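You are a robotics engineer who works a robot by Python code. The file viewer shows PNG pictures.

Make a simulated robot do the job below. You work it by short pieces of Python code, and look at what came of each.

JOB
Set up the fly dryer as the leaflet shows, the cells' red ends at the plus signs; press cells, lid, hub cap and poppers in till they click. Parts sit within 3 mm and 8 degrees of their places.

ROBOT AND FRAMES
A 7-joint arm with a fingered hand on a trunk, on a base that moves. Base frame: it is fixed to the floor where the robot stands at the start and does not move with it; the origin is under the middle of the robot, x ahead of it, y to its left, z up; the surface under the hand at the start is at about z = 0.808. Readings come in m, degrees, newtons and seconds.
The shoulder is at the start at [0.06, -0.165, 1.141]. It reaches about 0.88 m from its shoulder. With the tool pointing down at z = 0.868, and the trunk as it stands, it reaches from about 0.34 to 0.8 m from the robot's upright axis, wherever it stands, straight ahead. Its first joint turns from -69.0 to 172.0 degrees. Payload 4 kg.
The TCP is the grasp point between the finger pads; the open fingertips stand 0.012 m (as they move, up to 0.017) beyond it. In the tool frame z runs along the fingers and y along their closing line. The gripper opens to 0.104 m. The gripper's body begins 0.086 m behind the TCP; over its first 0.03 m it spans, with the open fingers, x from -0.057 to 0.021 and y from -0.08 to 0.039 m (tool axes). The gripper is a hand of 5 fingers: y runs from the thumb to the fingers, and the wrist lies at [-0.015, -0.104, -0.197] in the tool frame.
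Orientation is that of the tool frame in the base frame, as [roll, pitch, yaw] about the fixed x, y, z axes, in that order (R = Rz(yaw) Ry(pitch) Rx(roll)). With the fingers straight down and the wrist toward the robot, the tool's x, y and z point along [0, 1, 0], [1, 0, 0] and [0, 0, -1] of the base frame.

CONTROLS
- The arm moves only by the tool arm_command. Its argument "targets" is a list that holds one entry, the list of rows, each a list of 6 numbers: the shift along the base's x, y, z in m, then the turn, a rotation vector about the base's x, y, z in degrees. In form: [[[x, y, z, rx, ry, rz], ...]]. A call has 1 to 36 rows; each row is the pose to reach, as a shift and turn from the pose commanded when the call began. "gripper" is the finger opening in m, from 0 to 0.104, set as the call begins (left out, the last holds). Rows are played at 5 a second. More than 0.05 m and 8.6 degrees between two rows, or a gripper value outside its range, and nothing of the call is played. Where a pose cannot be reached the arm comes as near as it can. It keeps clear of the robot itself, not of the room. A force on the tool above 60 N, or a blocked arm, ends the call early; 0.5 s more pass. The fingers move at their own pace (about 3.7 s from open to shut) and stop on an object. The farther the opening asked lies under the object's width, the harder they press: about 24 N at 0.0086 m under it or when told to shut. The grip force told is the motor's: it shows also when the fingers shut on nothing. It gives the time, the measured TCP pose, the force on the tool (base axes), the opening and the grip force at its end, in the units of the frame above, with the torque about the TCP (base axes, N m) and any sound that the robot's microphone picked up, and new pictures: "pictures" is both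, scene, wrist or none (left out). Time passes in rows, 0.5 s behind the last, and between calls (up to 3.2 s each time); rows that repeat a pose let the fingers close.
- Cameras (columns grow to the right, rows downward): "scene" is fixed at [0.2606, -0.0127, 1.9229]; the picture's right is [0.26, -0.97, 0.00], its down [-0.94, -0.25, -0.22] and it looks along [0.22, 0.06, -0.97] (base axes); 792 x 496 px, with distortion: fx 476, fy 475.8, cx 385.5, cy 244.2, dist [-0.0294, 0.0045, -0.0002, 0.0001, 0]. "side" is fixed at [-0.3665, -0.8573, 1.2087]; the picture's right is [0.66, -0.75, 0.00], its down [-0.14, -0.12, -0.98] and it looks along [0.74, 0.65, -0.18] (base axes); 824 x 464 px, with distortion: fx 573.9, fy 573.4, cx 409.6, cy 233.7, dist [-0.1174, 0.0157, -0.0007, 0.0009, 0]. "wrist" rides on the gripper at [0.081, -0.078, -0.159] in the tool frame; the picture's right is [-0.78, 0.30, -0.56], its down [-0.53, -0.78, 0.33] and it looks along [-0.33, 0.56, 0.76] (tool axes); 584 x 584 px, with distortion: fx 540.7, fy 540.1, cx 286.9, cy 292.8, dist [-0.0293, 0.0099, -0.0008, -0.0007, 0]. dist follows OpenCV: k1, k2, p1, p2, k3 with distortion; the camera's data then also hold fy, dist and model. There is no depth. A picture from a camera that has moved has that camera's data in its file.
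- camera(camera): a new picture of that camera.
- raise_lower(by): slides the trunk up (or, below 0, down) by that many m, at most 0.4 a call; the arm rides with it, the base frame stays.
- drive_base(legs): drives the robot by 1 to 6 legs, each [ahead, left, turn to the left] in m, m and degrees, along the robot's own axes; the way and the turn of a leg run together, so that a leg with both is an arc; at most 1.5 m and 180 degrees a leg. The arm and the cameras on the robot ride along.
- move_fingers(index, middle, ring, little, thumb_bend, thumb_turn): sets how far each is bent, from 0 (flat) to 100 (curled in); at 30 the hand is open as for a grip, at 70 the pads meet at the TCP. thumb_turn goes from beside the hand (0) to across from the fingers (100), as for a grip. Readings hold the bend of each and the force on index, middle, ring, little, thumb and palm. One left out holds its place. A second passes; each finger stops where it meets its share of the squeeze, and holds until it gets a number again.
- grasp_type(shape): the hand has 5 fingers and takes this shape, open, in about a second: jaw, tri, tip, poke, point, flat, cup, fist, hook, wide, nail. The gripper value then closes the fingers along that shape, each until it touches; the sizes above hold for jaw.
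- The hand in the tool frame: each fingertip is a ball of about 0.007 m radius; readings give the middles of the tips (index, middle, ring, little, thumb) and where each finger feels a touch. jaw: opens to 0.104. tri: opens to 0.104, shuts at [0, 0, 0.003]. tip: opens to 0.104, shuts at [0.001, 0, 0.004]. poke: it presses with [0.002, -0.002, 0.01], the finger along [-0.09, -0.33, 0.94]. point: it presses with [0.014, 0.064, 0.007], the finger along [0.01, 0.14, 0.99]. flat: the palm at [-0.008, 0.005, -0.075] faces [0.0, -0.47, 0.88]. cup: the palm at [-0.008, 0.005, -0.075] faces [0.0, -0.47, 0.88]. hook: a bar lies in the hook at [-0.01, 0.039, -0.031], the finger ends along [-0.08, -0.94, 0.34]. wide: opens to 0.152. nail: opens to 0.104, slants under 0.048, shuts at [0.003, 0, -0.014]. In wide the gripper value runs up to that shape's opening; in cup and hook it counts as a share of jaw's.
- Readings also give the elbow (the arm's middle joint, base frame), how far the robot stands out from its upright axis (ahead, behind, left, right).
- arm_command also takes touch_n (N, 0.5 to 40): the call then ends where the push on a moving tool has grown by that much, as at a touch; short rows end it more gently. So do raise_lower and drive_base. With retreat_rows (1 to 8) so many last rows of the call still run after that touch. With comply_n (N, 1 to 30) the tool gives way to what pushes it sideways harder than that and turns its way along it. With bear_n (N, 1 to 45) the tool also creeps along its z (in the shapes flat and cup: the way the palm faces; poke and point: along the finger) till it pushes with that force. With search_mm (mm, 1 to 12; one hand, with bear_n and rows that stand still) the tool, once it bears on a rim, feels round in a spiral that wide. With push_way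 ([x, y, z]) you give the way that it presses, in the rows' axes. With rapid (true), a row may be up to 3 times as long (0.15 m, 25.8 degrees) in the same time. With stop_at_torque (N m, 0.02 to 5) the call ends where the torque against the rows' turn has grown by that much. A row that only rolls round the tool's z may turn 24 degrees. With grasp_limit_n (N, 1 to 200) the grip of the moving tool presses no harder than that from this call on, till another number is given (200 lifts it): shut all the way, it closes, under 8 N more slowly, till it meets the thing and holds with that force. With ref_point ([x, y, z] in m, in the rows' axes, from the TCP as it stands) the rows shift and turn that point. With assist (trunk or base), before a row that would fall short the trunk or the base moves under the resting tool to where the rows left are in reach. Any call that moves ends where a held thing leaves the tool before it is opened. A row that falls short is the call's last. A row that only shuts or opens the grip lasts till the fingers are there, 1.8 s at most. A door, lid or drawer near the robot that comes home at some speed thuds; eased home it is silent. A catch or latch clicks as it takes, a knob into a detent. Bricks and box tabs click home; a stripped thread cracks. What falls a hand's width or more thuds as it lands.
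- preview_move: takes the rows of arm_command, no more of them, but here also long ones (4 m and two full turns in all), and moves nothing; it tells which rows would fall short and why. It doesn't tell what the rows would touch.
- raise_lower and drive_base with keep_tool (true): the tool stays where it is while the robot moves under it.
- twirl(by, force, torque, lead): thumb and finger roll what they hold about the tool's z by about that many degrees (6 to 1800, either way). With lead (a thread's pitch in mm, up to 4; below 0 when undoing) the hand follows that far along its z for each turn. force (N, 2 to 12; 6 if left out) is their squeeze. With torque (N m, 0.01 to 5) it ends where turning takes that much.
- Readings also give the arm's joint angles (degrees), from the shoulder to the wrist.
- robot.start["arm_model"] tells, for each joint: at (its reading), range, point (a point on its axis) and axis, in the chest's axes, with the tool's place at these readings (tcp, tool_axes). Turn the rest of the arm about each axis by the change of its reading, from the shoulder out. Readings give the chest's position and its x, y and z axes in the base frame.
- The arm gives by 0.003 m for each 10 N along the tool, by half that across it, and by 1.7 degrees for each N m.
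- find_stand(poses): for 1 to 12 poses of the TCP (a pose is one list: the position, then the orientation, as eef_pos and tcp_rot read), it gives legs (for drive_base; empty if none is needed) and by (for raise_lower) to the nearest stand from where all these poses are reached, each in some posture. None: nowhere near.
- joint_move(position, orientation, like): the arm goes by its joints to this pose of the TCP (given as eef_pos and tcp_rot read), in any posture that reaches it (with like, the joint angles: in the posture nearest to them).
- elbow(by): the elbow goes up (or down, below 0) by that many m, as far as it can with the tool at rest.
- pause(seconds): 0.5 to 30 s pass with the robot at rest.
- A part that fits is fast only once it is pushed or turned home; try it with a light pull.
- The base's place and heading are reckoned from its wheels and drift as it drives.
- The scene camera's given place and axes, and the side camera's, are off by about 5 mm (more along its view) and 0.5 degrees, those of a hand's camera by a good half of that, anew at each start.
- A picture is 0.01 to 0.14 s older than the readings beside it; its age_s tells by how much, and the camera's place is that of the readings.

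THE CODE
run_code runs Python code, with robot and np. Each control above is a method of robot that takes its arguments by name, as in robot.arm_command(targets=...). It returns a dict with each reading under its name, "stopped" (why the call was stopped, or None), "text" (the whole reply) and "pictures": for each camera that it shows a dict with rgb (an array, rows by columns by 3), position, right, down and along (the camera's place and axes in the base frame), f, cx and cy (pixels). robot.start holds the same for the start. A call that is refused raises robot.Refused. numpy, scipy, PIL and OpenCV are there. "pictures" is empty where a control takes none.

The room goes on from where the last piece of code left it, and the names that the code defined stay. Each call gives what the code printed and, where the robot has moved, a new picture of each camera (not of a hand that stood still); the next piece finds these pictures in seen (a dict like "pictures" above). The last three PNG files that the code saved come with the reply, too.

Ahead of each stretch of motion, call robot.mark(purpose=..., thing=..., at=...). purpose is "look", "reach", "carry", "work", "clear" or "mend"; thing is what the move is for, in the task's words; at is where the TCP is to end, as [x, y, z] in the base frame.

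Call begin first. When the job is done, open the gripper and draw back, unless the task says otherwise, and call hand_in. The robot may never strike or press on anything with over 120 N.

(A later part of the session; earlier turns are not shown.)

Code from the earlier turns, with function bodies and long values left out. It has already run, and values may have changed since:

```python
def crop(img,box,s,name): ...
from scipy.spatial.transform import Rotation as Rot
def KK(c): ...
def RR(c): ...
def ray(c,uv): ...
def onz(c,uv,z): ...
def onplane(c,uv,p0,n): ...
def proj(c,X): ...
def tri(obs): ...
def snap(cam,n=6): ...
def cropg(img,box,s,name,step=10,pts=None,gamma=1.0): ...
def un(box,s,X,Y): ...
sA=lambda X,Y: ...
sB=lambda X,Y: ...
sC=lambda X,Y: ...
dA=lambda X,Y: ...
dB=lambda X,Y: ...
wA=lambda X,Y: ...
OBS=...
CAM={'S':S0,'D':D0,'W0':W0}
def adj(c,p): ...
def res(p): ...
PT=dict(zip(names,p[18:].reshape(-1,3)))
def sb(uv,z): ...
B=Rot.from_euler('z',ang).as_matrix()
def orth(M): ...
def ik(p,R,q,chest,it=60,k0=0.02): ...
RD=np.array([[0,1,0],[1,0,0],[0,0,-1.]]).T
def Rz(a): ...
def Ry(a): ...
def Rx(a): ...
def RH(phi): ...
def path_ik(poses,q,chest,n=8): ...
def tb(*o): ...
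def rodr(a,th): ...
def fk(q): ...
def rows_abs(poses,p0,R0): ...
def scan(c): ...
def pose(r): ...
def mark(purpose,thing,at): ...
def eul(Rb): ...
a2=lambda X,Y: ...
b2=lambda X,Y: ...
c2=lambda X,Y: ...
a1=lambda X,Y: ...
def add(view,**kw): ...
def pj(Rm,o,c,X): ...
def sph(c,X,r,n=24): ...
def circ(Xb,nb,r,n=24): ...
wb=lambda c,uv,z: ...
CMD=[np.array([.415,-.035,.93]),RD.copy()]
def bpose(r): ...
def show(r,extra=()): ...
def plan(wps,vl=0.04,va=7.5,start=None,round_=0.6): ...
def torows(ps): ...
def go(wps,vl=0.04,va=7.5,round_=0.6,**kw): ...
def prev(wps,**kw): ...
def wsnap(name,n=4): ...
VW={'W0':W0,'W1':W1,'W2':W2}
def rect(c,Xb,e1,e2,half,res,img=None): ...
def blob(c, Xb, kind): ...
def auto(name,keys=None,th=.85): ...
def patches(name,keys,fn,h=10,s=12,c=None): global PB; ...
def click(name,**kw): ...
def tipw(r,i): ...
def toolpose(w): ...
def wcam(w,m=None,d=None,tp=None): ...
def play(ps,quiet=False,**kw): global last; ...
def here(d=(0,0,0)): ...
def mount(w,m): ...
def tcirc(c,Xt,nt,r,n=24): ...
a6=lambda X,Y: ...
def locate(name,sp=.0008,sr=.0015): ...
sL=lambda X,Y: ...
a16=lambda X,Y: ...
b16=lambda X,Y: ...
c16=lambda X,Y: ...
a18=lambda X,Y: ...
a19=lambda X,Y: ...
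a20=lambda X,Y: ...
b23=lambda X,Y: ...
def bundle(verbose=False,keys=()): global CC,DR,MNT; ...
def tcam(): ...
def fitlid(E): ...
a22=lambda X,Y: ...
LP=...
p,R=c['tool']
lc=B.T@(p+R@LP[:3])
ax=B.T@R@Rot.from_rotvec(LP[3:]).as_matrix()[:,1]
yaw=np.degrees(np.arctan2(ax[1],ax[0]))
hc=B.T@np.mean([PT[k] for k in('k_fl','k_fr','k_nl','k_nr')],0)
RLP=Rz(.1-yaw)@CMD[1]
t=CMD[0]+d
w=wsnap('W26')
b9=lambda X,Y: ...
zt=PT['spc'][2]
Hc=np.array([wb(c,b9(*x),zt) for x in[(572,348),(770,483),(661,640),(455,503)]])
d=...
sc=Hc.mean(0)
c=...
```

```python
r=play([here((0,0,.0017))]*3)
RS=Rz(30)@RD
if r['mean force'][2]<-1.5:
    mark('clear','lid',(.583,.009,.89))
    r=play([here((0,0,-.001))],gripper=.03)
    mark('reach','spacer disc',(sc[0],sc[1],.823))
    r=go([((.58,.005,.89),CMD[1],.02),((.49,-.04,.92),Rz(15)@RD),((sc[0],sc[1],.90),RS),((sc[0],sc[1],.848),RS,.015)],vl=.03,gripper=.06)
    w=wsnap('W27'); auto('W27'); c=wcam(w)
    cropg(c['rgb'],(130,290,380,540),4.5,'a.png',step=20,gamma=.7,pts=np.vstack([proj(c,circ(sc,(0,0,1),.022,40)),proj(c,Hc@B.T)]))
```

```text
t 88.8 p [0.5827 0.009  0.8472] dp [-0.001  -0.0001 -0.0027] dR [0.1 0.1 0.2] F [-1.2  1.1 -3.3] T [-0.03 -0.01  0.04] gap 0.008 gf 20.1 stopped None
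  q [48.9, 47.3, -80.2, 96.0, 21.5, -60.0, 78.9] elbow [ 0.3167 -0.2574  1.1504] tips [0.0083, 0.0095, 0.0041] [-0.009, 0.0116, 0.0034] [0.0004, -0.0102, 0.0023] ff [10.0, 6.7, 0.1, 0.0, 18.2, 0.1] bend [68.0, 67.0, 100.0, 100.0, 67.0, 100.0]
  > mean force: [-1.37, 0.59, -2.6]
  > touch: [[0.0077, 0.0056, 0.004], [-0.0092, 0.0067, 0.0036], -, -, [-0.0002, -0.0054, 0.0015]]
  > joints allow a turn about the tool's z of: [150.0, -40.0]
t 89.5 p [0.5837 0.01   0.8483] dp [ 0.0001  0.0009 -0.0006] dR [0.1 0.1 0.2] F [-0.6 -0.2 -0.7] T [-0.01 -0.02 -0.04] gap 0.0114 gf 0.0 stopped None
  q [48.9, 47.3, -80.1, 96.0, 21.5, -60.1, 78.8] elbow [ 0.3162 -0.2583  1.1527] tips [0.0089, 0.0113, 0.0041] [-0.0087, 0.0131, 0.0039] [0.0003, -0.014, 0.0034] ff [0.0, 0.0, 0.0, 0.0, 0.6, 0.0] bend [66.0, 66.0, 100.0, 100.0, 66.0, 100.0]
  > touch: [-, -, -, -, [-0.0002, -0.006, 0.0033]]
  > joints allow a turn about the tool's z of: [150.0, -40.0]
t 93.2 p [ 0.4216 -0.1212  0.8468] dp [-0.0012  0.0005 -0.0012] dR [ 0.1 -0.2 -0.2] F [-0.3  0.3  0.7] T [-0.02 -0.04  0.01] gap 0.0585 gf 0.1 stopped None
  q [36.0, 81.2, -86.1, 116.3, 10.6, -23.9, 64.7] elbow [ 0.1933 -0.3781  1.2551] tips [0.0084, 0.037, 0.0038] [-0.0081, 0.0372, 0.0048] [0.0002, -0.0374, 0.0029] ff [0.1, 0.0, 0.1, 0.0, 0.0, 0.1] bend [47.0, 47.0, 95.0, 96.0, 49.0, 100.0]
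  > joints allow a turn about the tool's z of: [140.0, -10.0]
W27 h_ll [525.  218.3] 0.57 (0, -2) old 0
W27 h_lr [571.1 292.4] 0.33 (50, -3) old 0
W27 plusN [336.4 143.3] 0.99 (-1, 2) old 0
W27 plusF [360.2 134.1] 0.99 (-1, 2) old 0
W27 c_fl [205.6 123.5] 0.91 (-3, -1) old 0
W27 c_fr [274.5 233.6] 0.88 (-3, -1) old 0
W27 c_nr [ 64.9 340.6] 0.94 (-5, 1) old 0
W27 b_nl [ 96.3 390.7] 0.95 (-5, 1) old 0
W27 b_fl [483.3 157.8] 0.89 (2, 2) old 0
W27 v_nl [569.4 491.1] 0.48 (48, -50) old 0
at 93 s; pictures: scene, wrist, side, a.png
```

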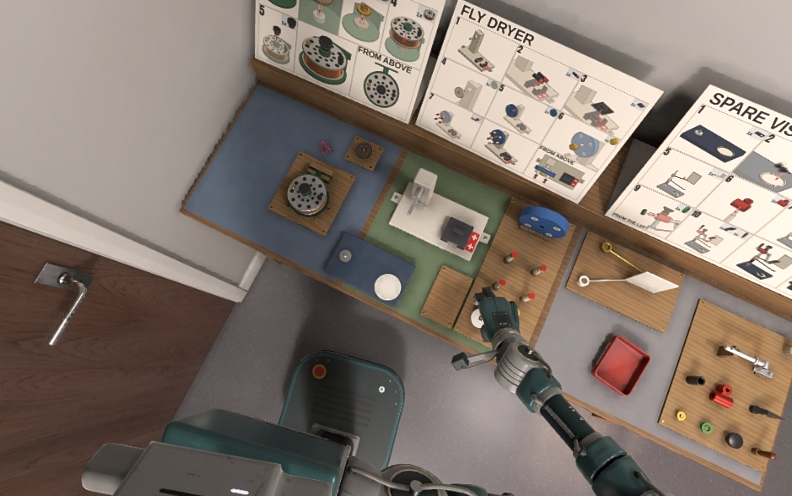

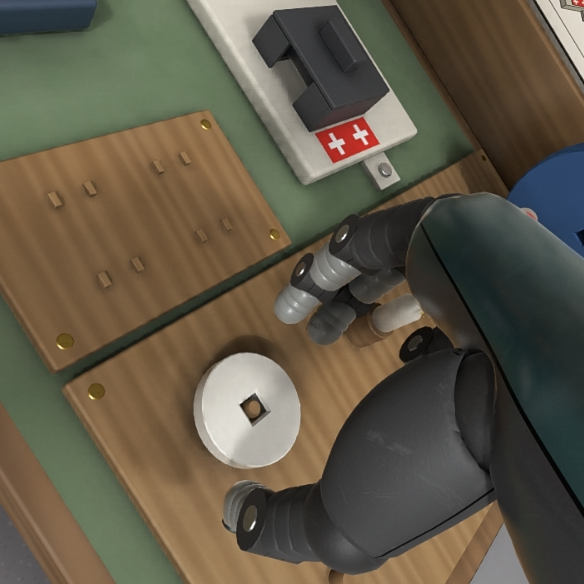

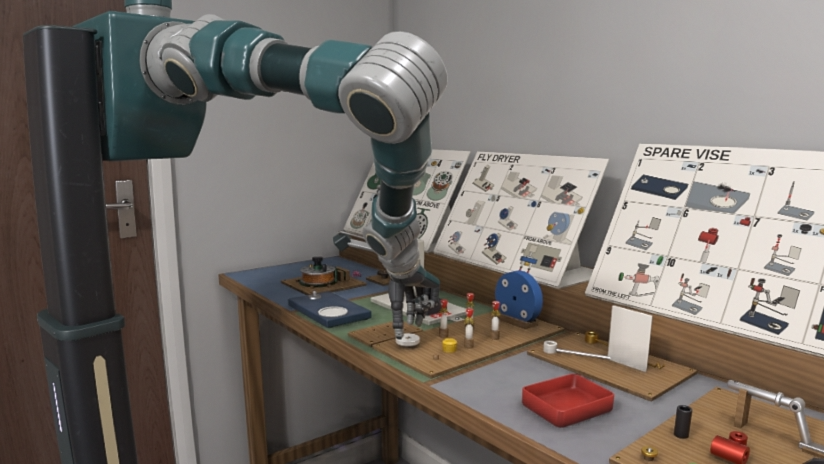

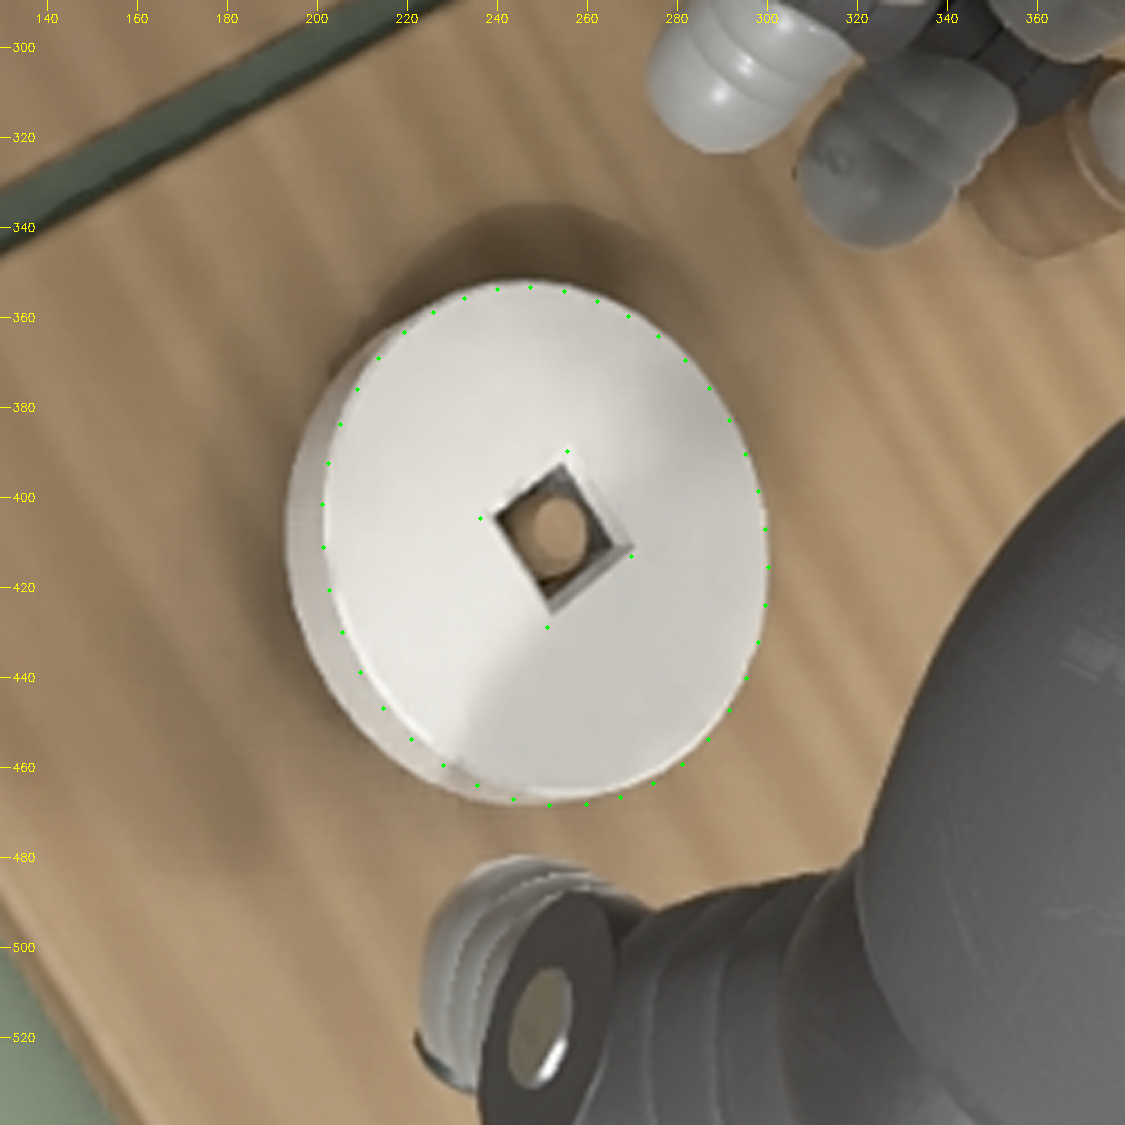

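```python
c=wcam(VW['W27'])
OBS['spc']['W9']=tuple(proj(CC['W9'],B@sc)[0]); OBS['spc']['W12']=tuple(proj(CC['W12'],B@sc)[0]+[.2,.1]); OBS['spc']['W27']=tuple(proj(c,B@sc)[0]+[.4,-1.7])
bundle(keys=['spc','shaft','cap','p1','p2','p3','p4','h_c','c_fl'])
```

```text
cost 57.9 mount [ 0.001   0.0012  0.0028  0.0039 -0.0011  0.0046] drift [0.0007 0.0004 0.0005] sd [0.0004 0.0003 0.0007 0.0013 0.0012 0.0012 0.0004 0.0006 0.001 ]
W23 [-0.0001  0.0001 -0.0001  0.0003 -0.0002 -0.0009] tool-cmd [-0.0001  0.0001 -0.0001]
W24 [ 0.0001 -0.0001 -0.0003  0.     -0.0003  0.0004] tool-cmd [-0.0013 -0.0002 -0.0005]
W27 [-0.     -0.0001  0.     -0.     -0.0002  0.0004] tool-cmd [-0.0013  0.0005 -0.0008]
spc [ 0.423  -0.1213  0.8252] {}
shaft [0.5455 0.1233 0.925 ] {}
cap [ 0.4697 -0.1855  0.8282] {}
p1 [ 0.5775 -0.1264  0.8823] {}
p2 [ 0.5772 -0.1963  0.8826] {}
p3 [ 0.5079 -0.1262  0.8825] {}
p4 [ 0.5076 -0.1962  0.8825] {}
h_c [ 0.671  -0.1617  0.8651] {}
c_fl [0.4954 0.0006 0.8092] {}
at 93 s; pictures: none, as the robot has not moved
```

```python
r=go([((.4238,-.1221,.8247),RS,.006)],round_=0.4,touch_n=4,gripper=.054)
if not r['stopped']:
    r=play([here()]*4,gripper=0.03,grasp_limit_n=16)
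w=wsnap('W28'); auto('W28'); c=locate('W28')
sc=B.T@PT['spc']
cropg(c['rgb'],(170,280,390,520),5,'a.png',step=20,gamma=.7,pts=proj(c,circ(sc,(0,0,1),.022,40)))
```

```text
t 94.9 p [ 0.4246 -0.1201  0.8237] dp [ 0.0008  0.002  -0.001 ] dR [ 0.1 -0.2 -0.2] F [ 0.1 -0.2  0.5] T [ 0.    0.   -0.01] gap 0.0548 gf 0.0 stopped None
  q [33.4, 78.4, -85.3, 112.3, 6.4, -22.6, 67.7] elbow [ 0.1971 -0.3717  1.236 ] tips [0.0087, 0.0337, 0.0033] [-0.008, 0.0338, 0.0039] [0.0001, -0.035, 0.0029] ff [0.0, 0.0, 0.0, 0.0, 0.1, 0.1] bend [49.0, 49.0, 95.0, 96.0, 50.0, 100.0]
  > joints allow a turn about the tool's z of: [150.0, -10.0]
t 96.4 p [ 0.4243 -0.1204  0.8241] dp [ 0.0005  0.0017 -0.0006] dR [ 0.1 -0.2 -0.2] F [ 0.1  0.1 -1.3] T [0.01 0.02 0.02] gap 0.037 gf 16.4 stopped None
  q [33.3, 78.5, -85.2, 112.4, 6.4, -22.6, 67.8] elbow [ 0.196  -0.3744  1.2419] tips [0.0089, 0.0256, 0.0046] [-0.0094, 0.0249, 0.003] [-0.0001, -0.0262, 0.003] ff [7.5, 6.1, 0.1, 0.0, 13.7, 0.0] bend [55.0, 57.0, 100.0, 100.0, 55.0, 100.0]
  > mean force: [-0.29, -0.15, 0.24]
  > touch: [[0.0065, 0.0224, 0.0045], [-0.007, 0.0205, 0.0024], -, -, [-0.0002, -0.0202, 0.0031]]
  > joints allow a turn about the tool's z of: [150.0, -10.0]
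W28 h_ll [566.6 206.2] 0.47 (50, -50) old 0
W28 plusN [359.3 119.3] 0.99 (-8, 0) old 0
W28 plusF [383.3 110.9] 0.99 (-8, 0) old 0
W28 c_fl [223.   93.7] 0.91 (-8, -3) old 0
W28 c_fr [297.1 211.9] 0.89 (-9, -2) old 0
W28 c_nr [ 74.1 321.5] 0.95 (-9, -2) old 0
W28 b_nl [109.3 376.9] 0.94 (-9, -3) old 0
W28 b_fl [506.9 140.9] 0.86 (-7, 2) old 0
W28 7 cost 1.4 d [-0.0004 -0.0008  0.0001 -0.0001 -0.0004  0.0004] tool [ 0.4236 -0.1223  0.8242] tool-cmd [-0.0002 -0.0002 -0.0005] [ 0.08 -0.18 -0.15]
at 96 s; pictures: scene, wrist, side, a.png
```

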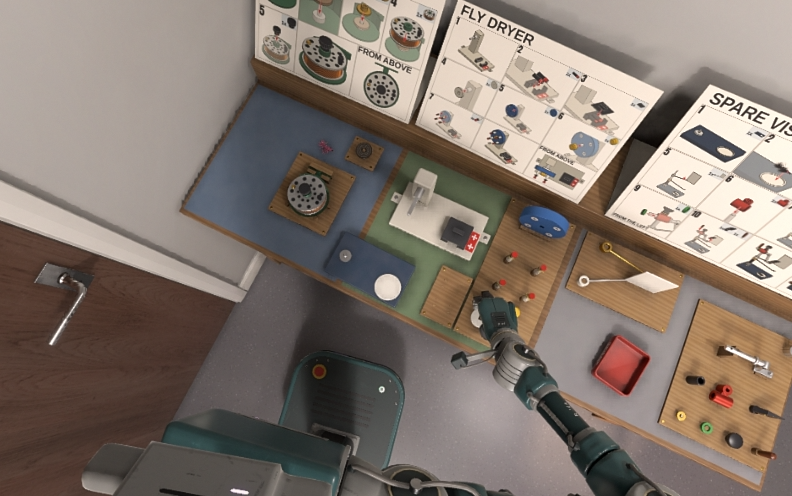

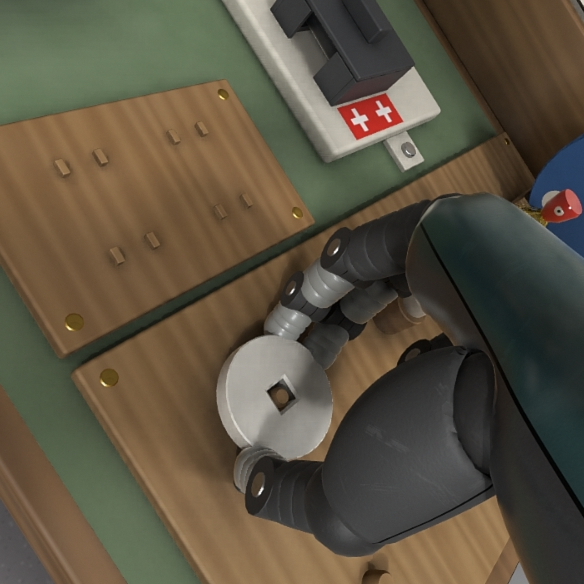

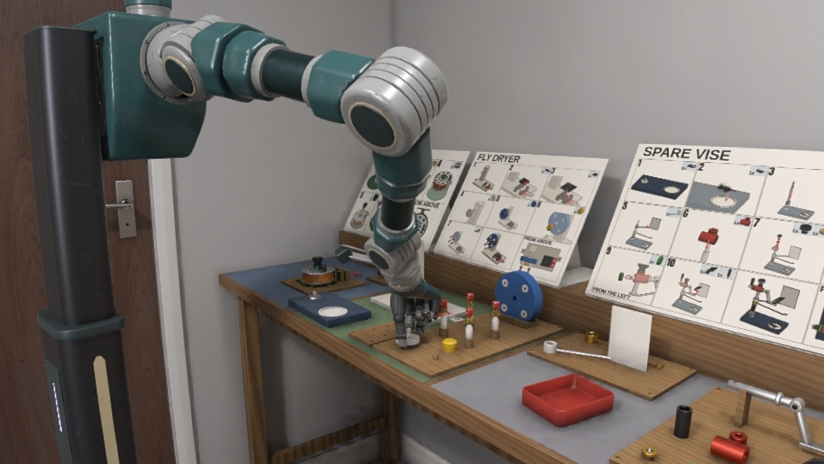

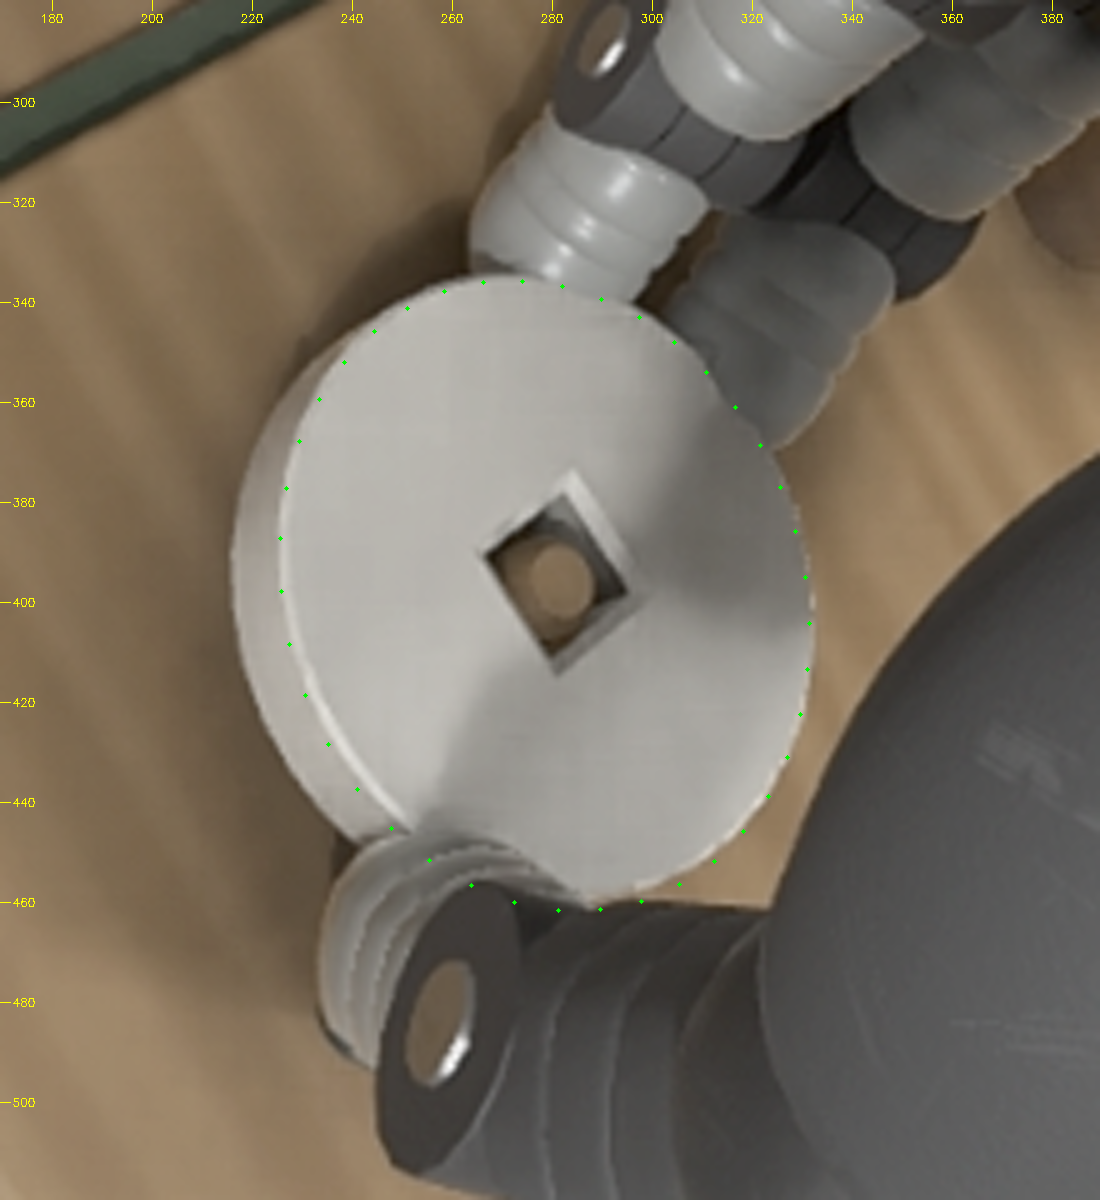

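```python
def handpts(gap,held=None):
    g=gap/2+.007
    H=[('tip',(x,g,.003),.007) for x in(.009,-.009)]+[('thumbtip',(0,-g,.003),.008)]+[('dip',(x,g+.008,-.015),.009) for x in(.009,-.009)]+[('pip',(x,.6*g+.024,-.04),.010) for x in(.011,-.009)]
    H+=[('mcp',(x,.027,-.085),.012) for x in(.012,-.008,-.028,-.046)]+[('ringpip',(-.028,.030,-.04),.010),('litpip',(-.047,.027,-.048),.010),('ringdip',(-.026,.003,-.037),.009),('litdip',(-.042,0,-.044),.009)]
    H+=[('thumbip',(0,-g-.006,-.018),.010),('thumbmcp',(0,-.03-.5*g,-.055),.016),('thenar',(0,-.05,-.1),.025),('palm',(-.017,0,-.1),.04),('hand',(-.015,-.05,-.14),.038),('wrist',(-.015,-.104,-.197),.055),('cam',(.085,-.085,-.172),.032)]
    return H+(held or [])
def dbox(p,lo,hi): return np.linalg.norm(np.maximum(0,np.maximum(np.array(lo)-p,p-np.array(hi))))
def dcap(p,a,b,r):
    a=np.array(a);b=np.array(b);s=np.clip((p-a)@(b-a)/((b-a)@(b-a)),0,1);return np.linalg.norm(p-a-s*(b-a))-r
def dcylu(p,u0,u1,v,z,r): return np.hypot(max(0,u0-p[0],p[0]-u1),max(0,np.hypot(p[1]-v,p[2]-z)-r))
ENV={'bench':lambda p:dbox(p,(.335,-1,.77),(.75,.65,.809)),'tower':lambda p:dbox(p,(.61,.102,.8),(.652,.145,.947)),'shaft':lambda p:dcap(p,(.55,.1233,.925),(.61,.1233,.925),.006),
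 'lid':lambda p:dbox(p,(.555,-.022,.8),(.612,.039,.847)),'vise':lambda p:dbox(p,(.355,.06,.8),(.47,.25,.832)),'visepin':lambda p:dcap(p,(.415,.218,.83),(.415,.218,.845),.012),'shelf':lambda p:dbox(p,(.738,-1,.8),(.9,.65,.885)),
 'leaflet':lambda p:(np.array([.75,0,.885])-p)@np.array([.872,0,-.49]),'wheel':lambda p:dcylu(p,.671,.693,-.1617,.865,.055),'cap':lambda p:dcap(p,(.4697,-.1855,.81),(.4697,-.1855,.817),.014),'reel':lambda p:dcap(p,(.513,.37,.81),(.513,.37,.83),.06),
 'plate':lambda p:dbox(p,(.60,-.49,.8),(.68,-.40,.91))}
for k in('p1','p2','p3','p4'):
    x=B.T@PT[k]; ENV[k]=lambda p,x=x:dcap(p,(x[0],x[1],.81),(x[0],x[1],.878),.008)
def clear(ps,gap,held=None,skip=(),top=5):
    best={}
    for i,(p,R) in enumerate(ps):
        for n,x,r in handpts(gap,held):
            q=np.array(p)+R@np.array(x)
            for k,f in ENV.items():
                if k in skip: continue
                d=f(q)-r
                if k not in best or d<best[k][0]: best[k]=(round(float(d),4),n,i)
    print('clearance',sorted(best.items(),key=lambda t:t[1][0])[:top])
def slerp(R0,R1,s): return Rot.from_rotvec(s*Rot.from_matrix(R1@R0.T).as_rotvec()).as_matrix()@R0
R1=RH(150)
wp=[((.4238,-.1221,.85),RS,.008),((.42,-.10,.905),slerp(RS,R1,.1)),((.44,.04,.935),slerp(RS,R1,.6)),((.495,.1233,.925),R1),((.52,.1233,.925),R1,.012)]
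clear(plan(wp,va=8),.044,[('disc',(0,0,.003),.022)]); prev(wp+[((.585,.1233,.925),R1)],va=8)
```

```text
clearance [('bench', (-0.0083, 'disc', 0)), ('shaft', (-0.001, 'disc', 22)), ('p3', (0.0258, 'litpip', 0)), ('cap', (0.0413, 'litdip', 0)), ('p4', (0.0417, 'litpip', 0))]
25 every row is in reach
fingertips at the last pose, as now bent (base frame): [[0.605, 0.032, 0.904], [0.605, 0.041, 0.92], [0.537, 0.033, 0.95], [0.533, 0.038, 0.96], [0.597, -0.007, 0.938]]
at 96 s; pictures: scene, wrist, side
```

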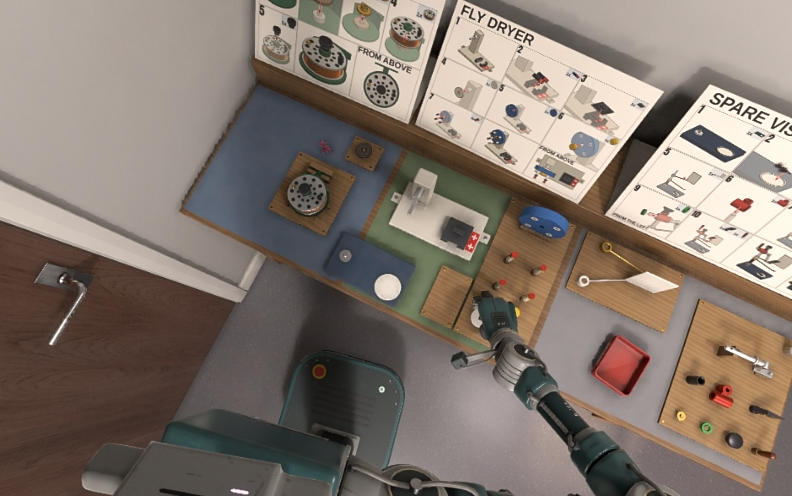

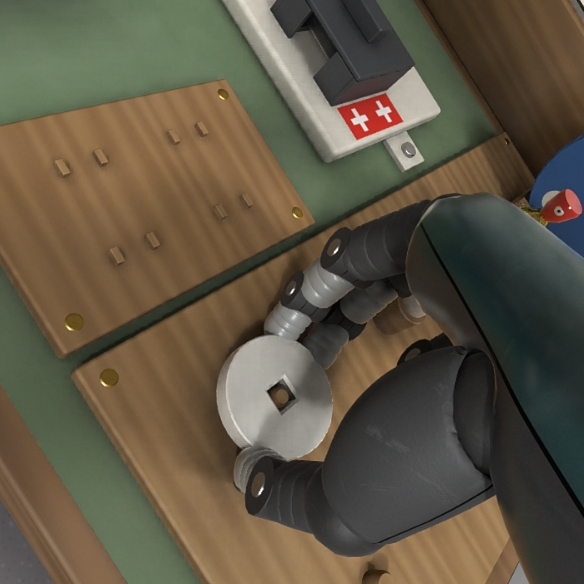

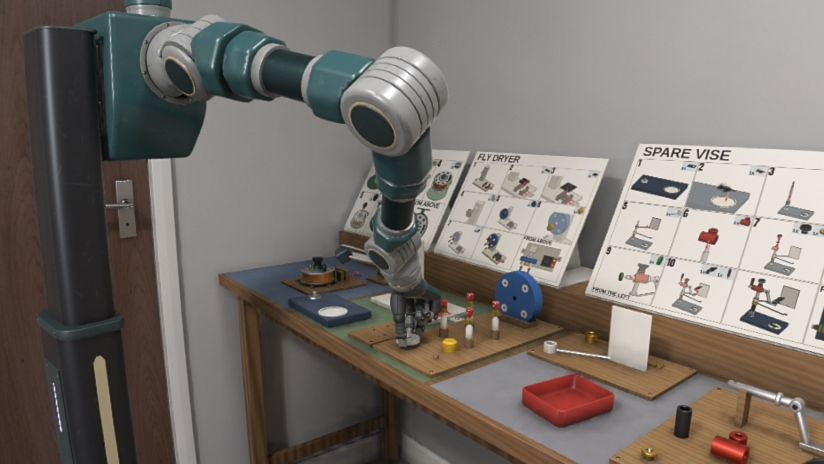

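```python
mark('carry','spacer disc',(.582,.1233,.925))
wp=[((.4238,-.1221,.85),RS,.008),((.42,-.10,.905),slerp(RS,R1,.1)),((.435,.04,.935),slerp(RS,R1,.6)),((.488,.1233,.925),R1)]
r=go(wp,va=8)
w=wsnap('W29'); c=wcam(w)
patches('W29',['screwL','shaft'],'b.png')
cropg(c['rgb'],(110,300,350,520),5,'a.png',step=20,gamma=.8)
```

```text
t 100.9 p [0.4886 0.124  0.9255] dp [0.0006 0.0007 0.0005] dR [0.3 0.2 0.2] F [-0.2  0.8 -0.9] T [ 0.   -0.01  0.01] gap 0.0375 gf 10.8 stopped None
  q [48.2, 44.0, -107.5, 114.6, -44.1, -59.8, -6.7] elbow [ 0.3169 -0.2434  1.1342] tips [0.0078, 0.0259, 0.0036] [-0.0077, 0.0262, 0.0034] [-0.0001, -0.0262, 0.003] ff [6.7, 4.0, 0.0, 0.1, 9.9, 0.0] bend [55.0, 56.0, 100.0, 100.0, 55.0, 100.0]
  > touch: [[0.0066, 0.0215, 0.0042], [-0.0064, 0.0211, 0.0039], -, -, [0.0002, -0.0204, 0.003]]
  > joints allow a turn about the tool's z of: [180.0, -130.0]
at 101 s; pictures: scene, wrist, side, b.png, a.png
```

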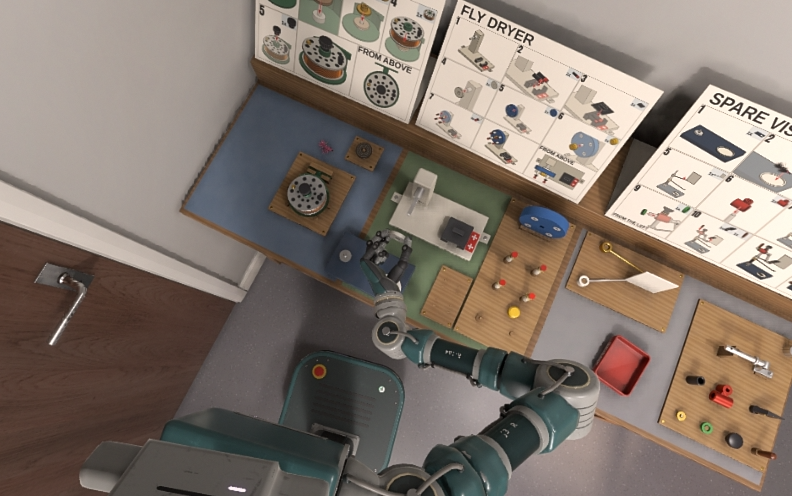

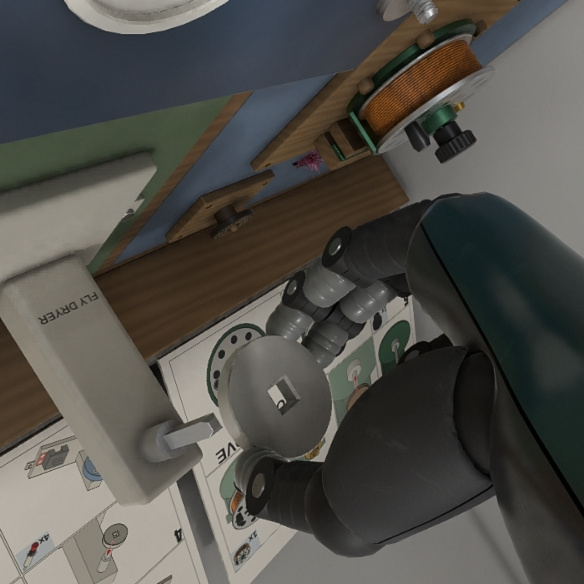

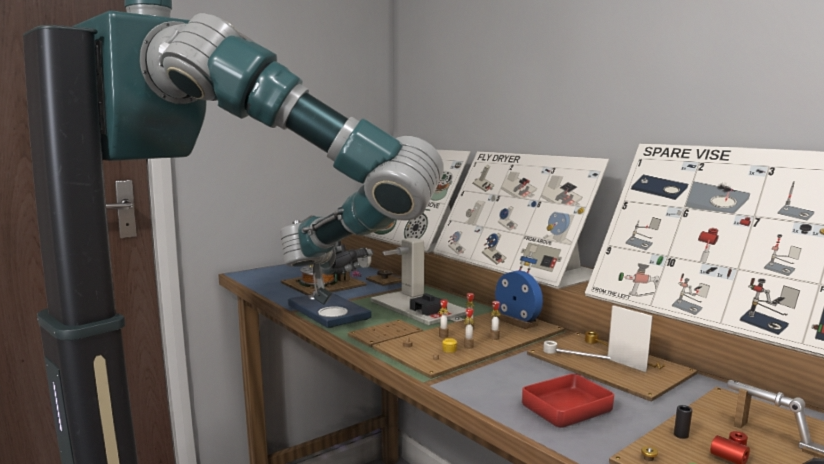

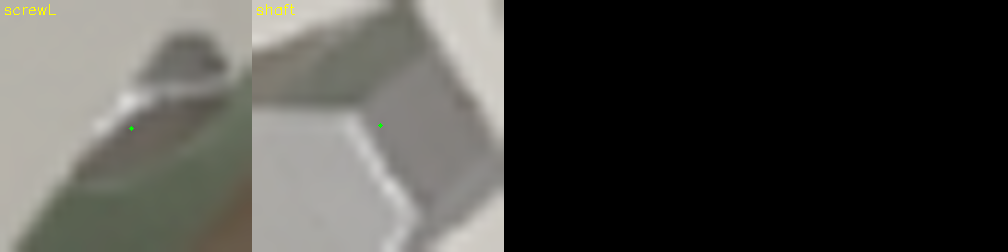

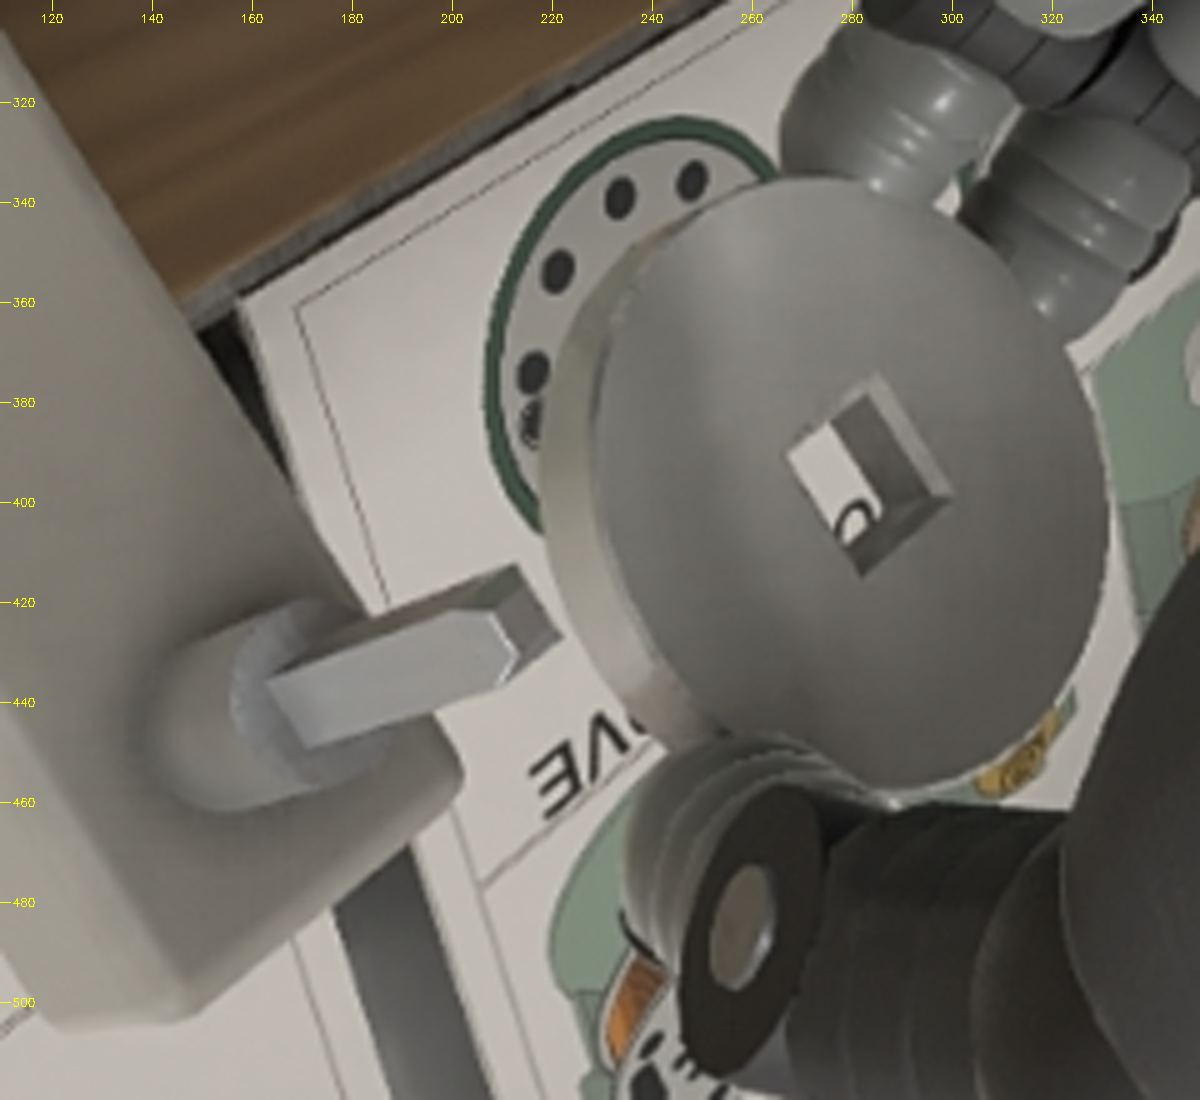

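```python
cropg(VW['W29']['rgb'],(150,400,230,465),14,'a.png',gamma=.8)
cropg(VW['W24']['rgb'],(0,0,80,90),10,'b.png',gamma=.8)
cropg(VW['W29']['rgb'],(255,365,315,425),14,'c.png',gamma=.8)
```

```text
at 101 s; pictures: a.png, b.png, c.png
```

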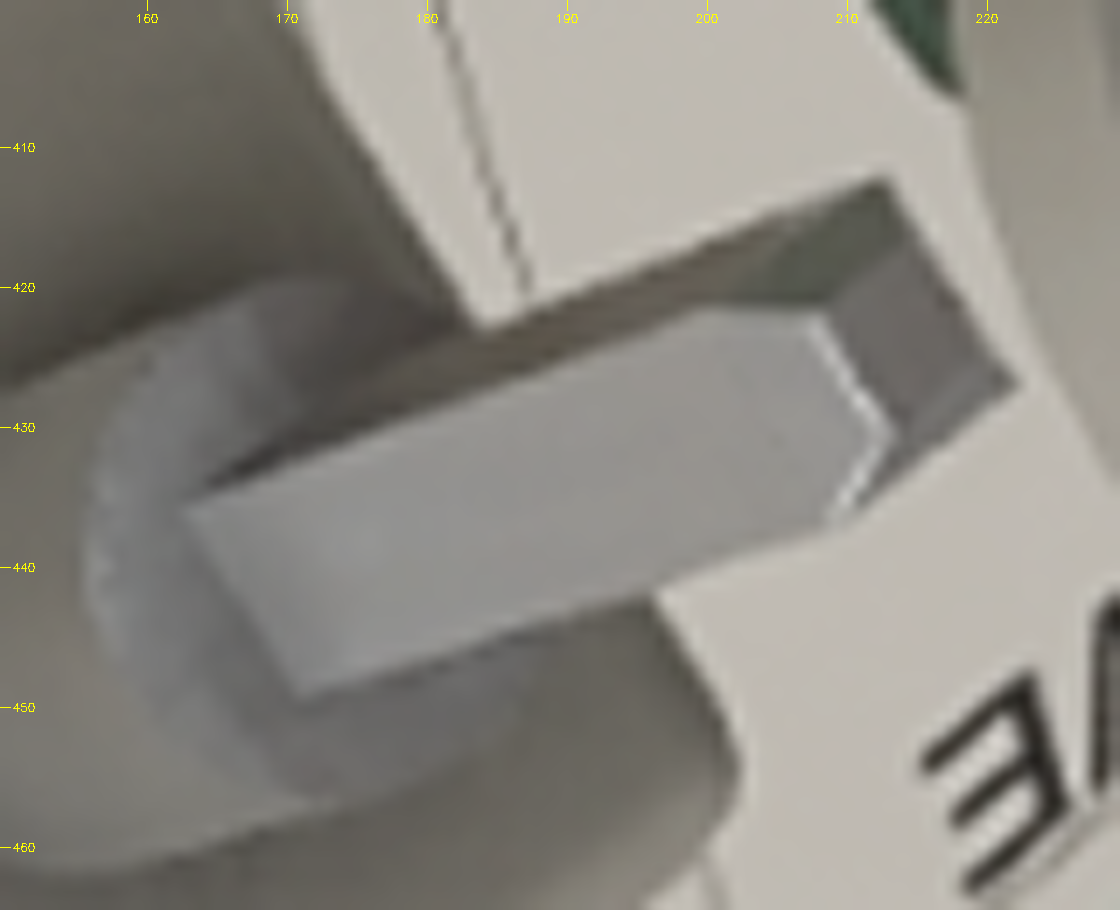

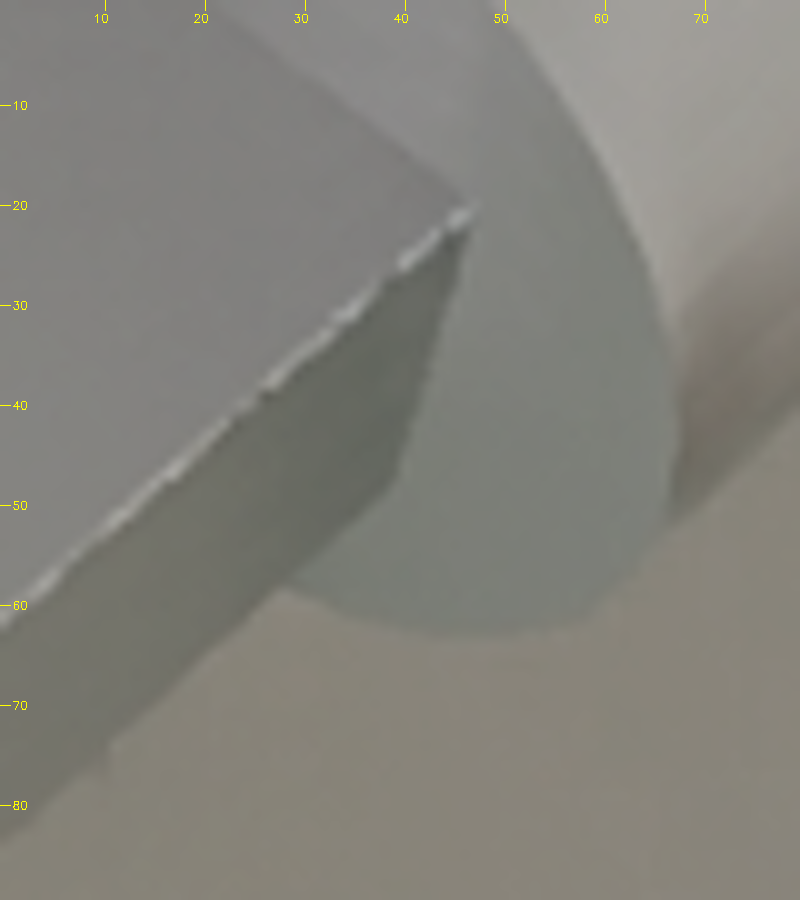

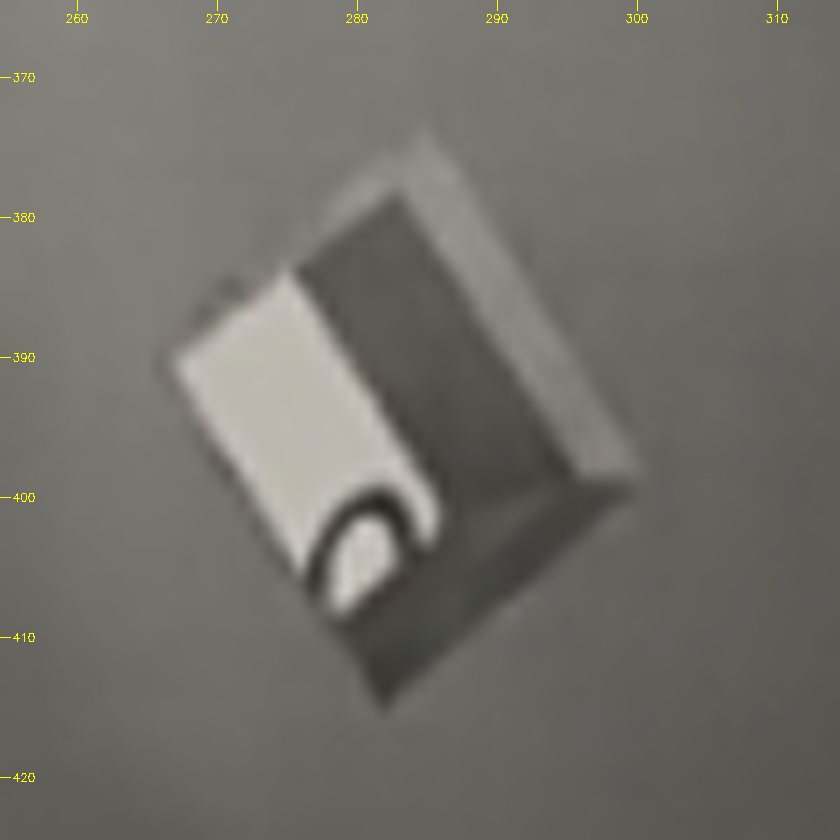

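```python
a29=lambda X,Y: un((150,400),14,X,Y); c29=lambda X,Y: un((255,365),14,X,Y); b24=lambda X,Y: un((0,0),10,X,Y)
CAM['W29']=VW['W29']
add('W29',shaft=a29(898,341),rt_br=a29(178,513),rt_tr=a29(303,700),s_tr=a29(838,526),s_tl=a29(1021,386))
add('W24',rt_tr=b24(473,207),rt_br=b24(395,483))
add('W23',rt_tr=b23(593,468),s_tl=b23(143,927),s_tr=b23(251,995)); add('W16',s_tl=a16(540,461),s_tr=a16(579,575))
OBS['shaft'].pop('S',None);OBS['shaft'].pop('D',None)
bundle(keys=['shaft','rt_br','rt_tr','s_tr','s_tl'])
c=CC['W29']; tc=tcam(); p,R=c['tool']
for zt in(-.001,):
    Ht=np.array([onz(tc,c29(*x),zt) for x in[(424,124),(650,484),(384,718),(152,362)]]); print('hole in tool',Ht.mean(0))
    Hb=(p+Ht@R.T)@B; print(Hb,Hb.mean(0))
    for i in range(4):
        d=Hb[(i+1)%4]-Hb[i]; print(np.linalg.norm(d),np.degrees(np.arctan2(d[2],d[1])))
h=Ht.mean(0)
cropg(c['rgb'],(200,320,350,480),7,'a.png',gamma=.8,pts=np.vstack([tcirc(c,h+[0,0,.0004],(0,0,1),.0218,48),tcirc(c,h+[0,0,.0076],(0,0,1),.0218,48)]))
```

```text
cost 64.7 mount [ 0.0013  0.0011  0.003   0.0036 -0.0004  0.005 ] drift [0.0007 0.0007 0.0004] sd [0.0003 0.0003 0.0005 0.0012 0.0011 0.0011 0.0004 0.0005 0.0008]
W23 [-0.0001  0.0004 -0.0002  0.0001 -0.0007 -0.0006] tool-cmd [-0.0002  0.0004 -0.0002]
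W24 [ 0.0002  0.0002 -0.      0.0005  0.      0.    ] tool-cmd [-0.0013 -0.     -0.0003]
W27 [ 0.      0.0002  0.      0.     -0.      0.0003] tool-cmd [-0.0013  0.0008 -0.0008]
W28 [-0.0003 -0.0005  0.     -0.0001 -0.0003  0.0002] tool-cmd [-0.0001  0.0001 -0.0005]
W29 [ 0.0002 -0.0003 -0.0001  0.0002  0.0002  0.0001] tool-cmd [ 0.001  -0.0004  0.0003]
shaft [0.5448 0.1236 0.9259] {}
rt_br [0.5889 0.1195 0.922 ] {}
rt_tr [0.5888 0.1196 0.9298] {}
s_tr [0.5475 0.1199 0.9297] {}
s_tl [0.5472 0.1274 0.9299] {'W23': [-0.4, -0.7]}
hole in tool [ 0.0009  0.0007 -0.001 ]
[[0.488  0.1284 0.9185]
 [0.488  0.1284 0.9294]
 [0.488  0.1178 0.9295]
 [0.488  0.1177 0.919 ]] [0.488  0.1231 0.9241]
0.010851019200453537 90.12349726275367
0.0105632019646786 179.46068400640334
0.010483697879068051 -90.95586689600836
0.010771199556742323 -2.4911990306165785
at 101 s; pictures: a.png
```

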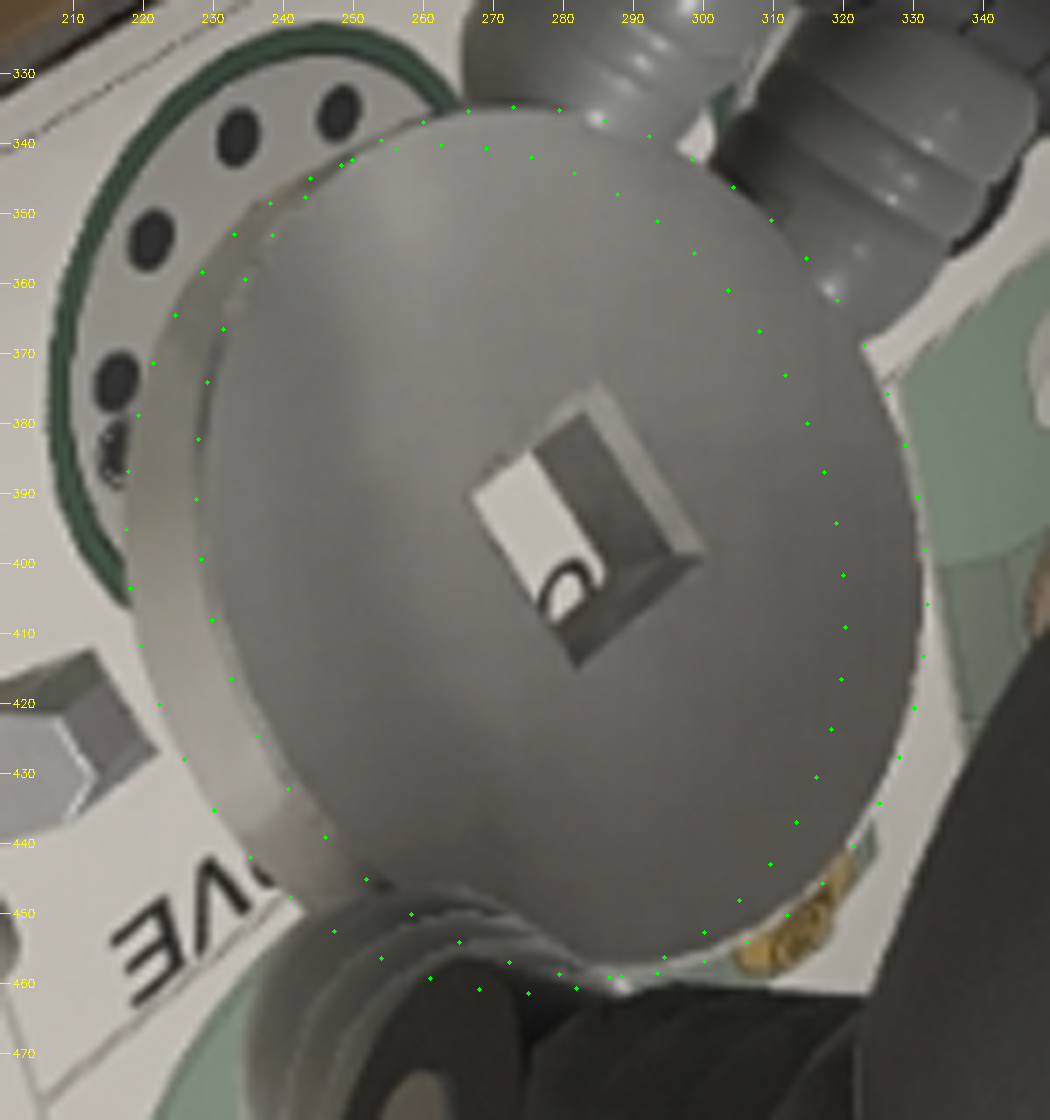

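```python
SV,SZ,UT,UR=.1236,.9259,.5448,.5889
R2=Rx(.7)@R1; v,z=CMD[0][1]+.0005,CMD[0][2]+.0018
r=go([((.528,v,z),R2,.012)],round_=.4,quiet=True)
r=go([((.550,v,z),R2,.002),((.576,v,z),R2,.004),((.585,v,z),R2,.0015)],round_=.3,touch_n=3)
w=wsnap('W30'); c=wcam(w)
cropg(c['rgb'],(150,300,390,520),5,'a.png',step=20,gamma=.8)
```

```text
t 107.8 p [0.5819 0.1271 0.9263] dp [-0.0031  0.0033 -0.0005] dR [0.2 0.1 0.2] F [-1.6  0.2  0. ] T [ 0.01  0.02 -0.05] gap 0.0378 gf 13.9 stopped stopped in row 25: the force on the tool changed by as much as was asked; the commanded pose now lies on the row's line, as far along as the tool got
  q [54.1, 42.3, -103.6, 102.5, -40.3, -47.2, -1.6] elbow [ 0.3346 -0.2329  1.1517] tips [0.0089, 0.0258, 0.0037] [-0.0098, 0.0254, 0.0037] [-0.0001, -0.0262, 0.003] ff [6.3, 5.0, 0.0, 0.0, 11.8, 0.0] bend [55.0, 57.0, 100.0, 100.0, 55.0, 100.0]
  > touch: [[0.007, 0.0221, 0.0033], [-0.0077, 0.0196, 0.0043], -, -, [-0.0002, -0.021, 0.0032]]
  > joints allow a turn about the tool's z of: [170.0, -150.0]
  > stopped in row 25: the force on the tool changed by as much as was asked; the commanded pose now lies on the row's line, as far along as the tool got
  (cmd on line) [0.5819 0.1238 0.9268]
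at 108 s; pictures: scene, wrist, side, a.png
```

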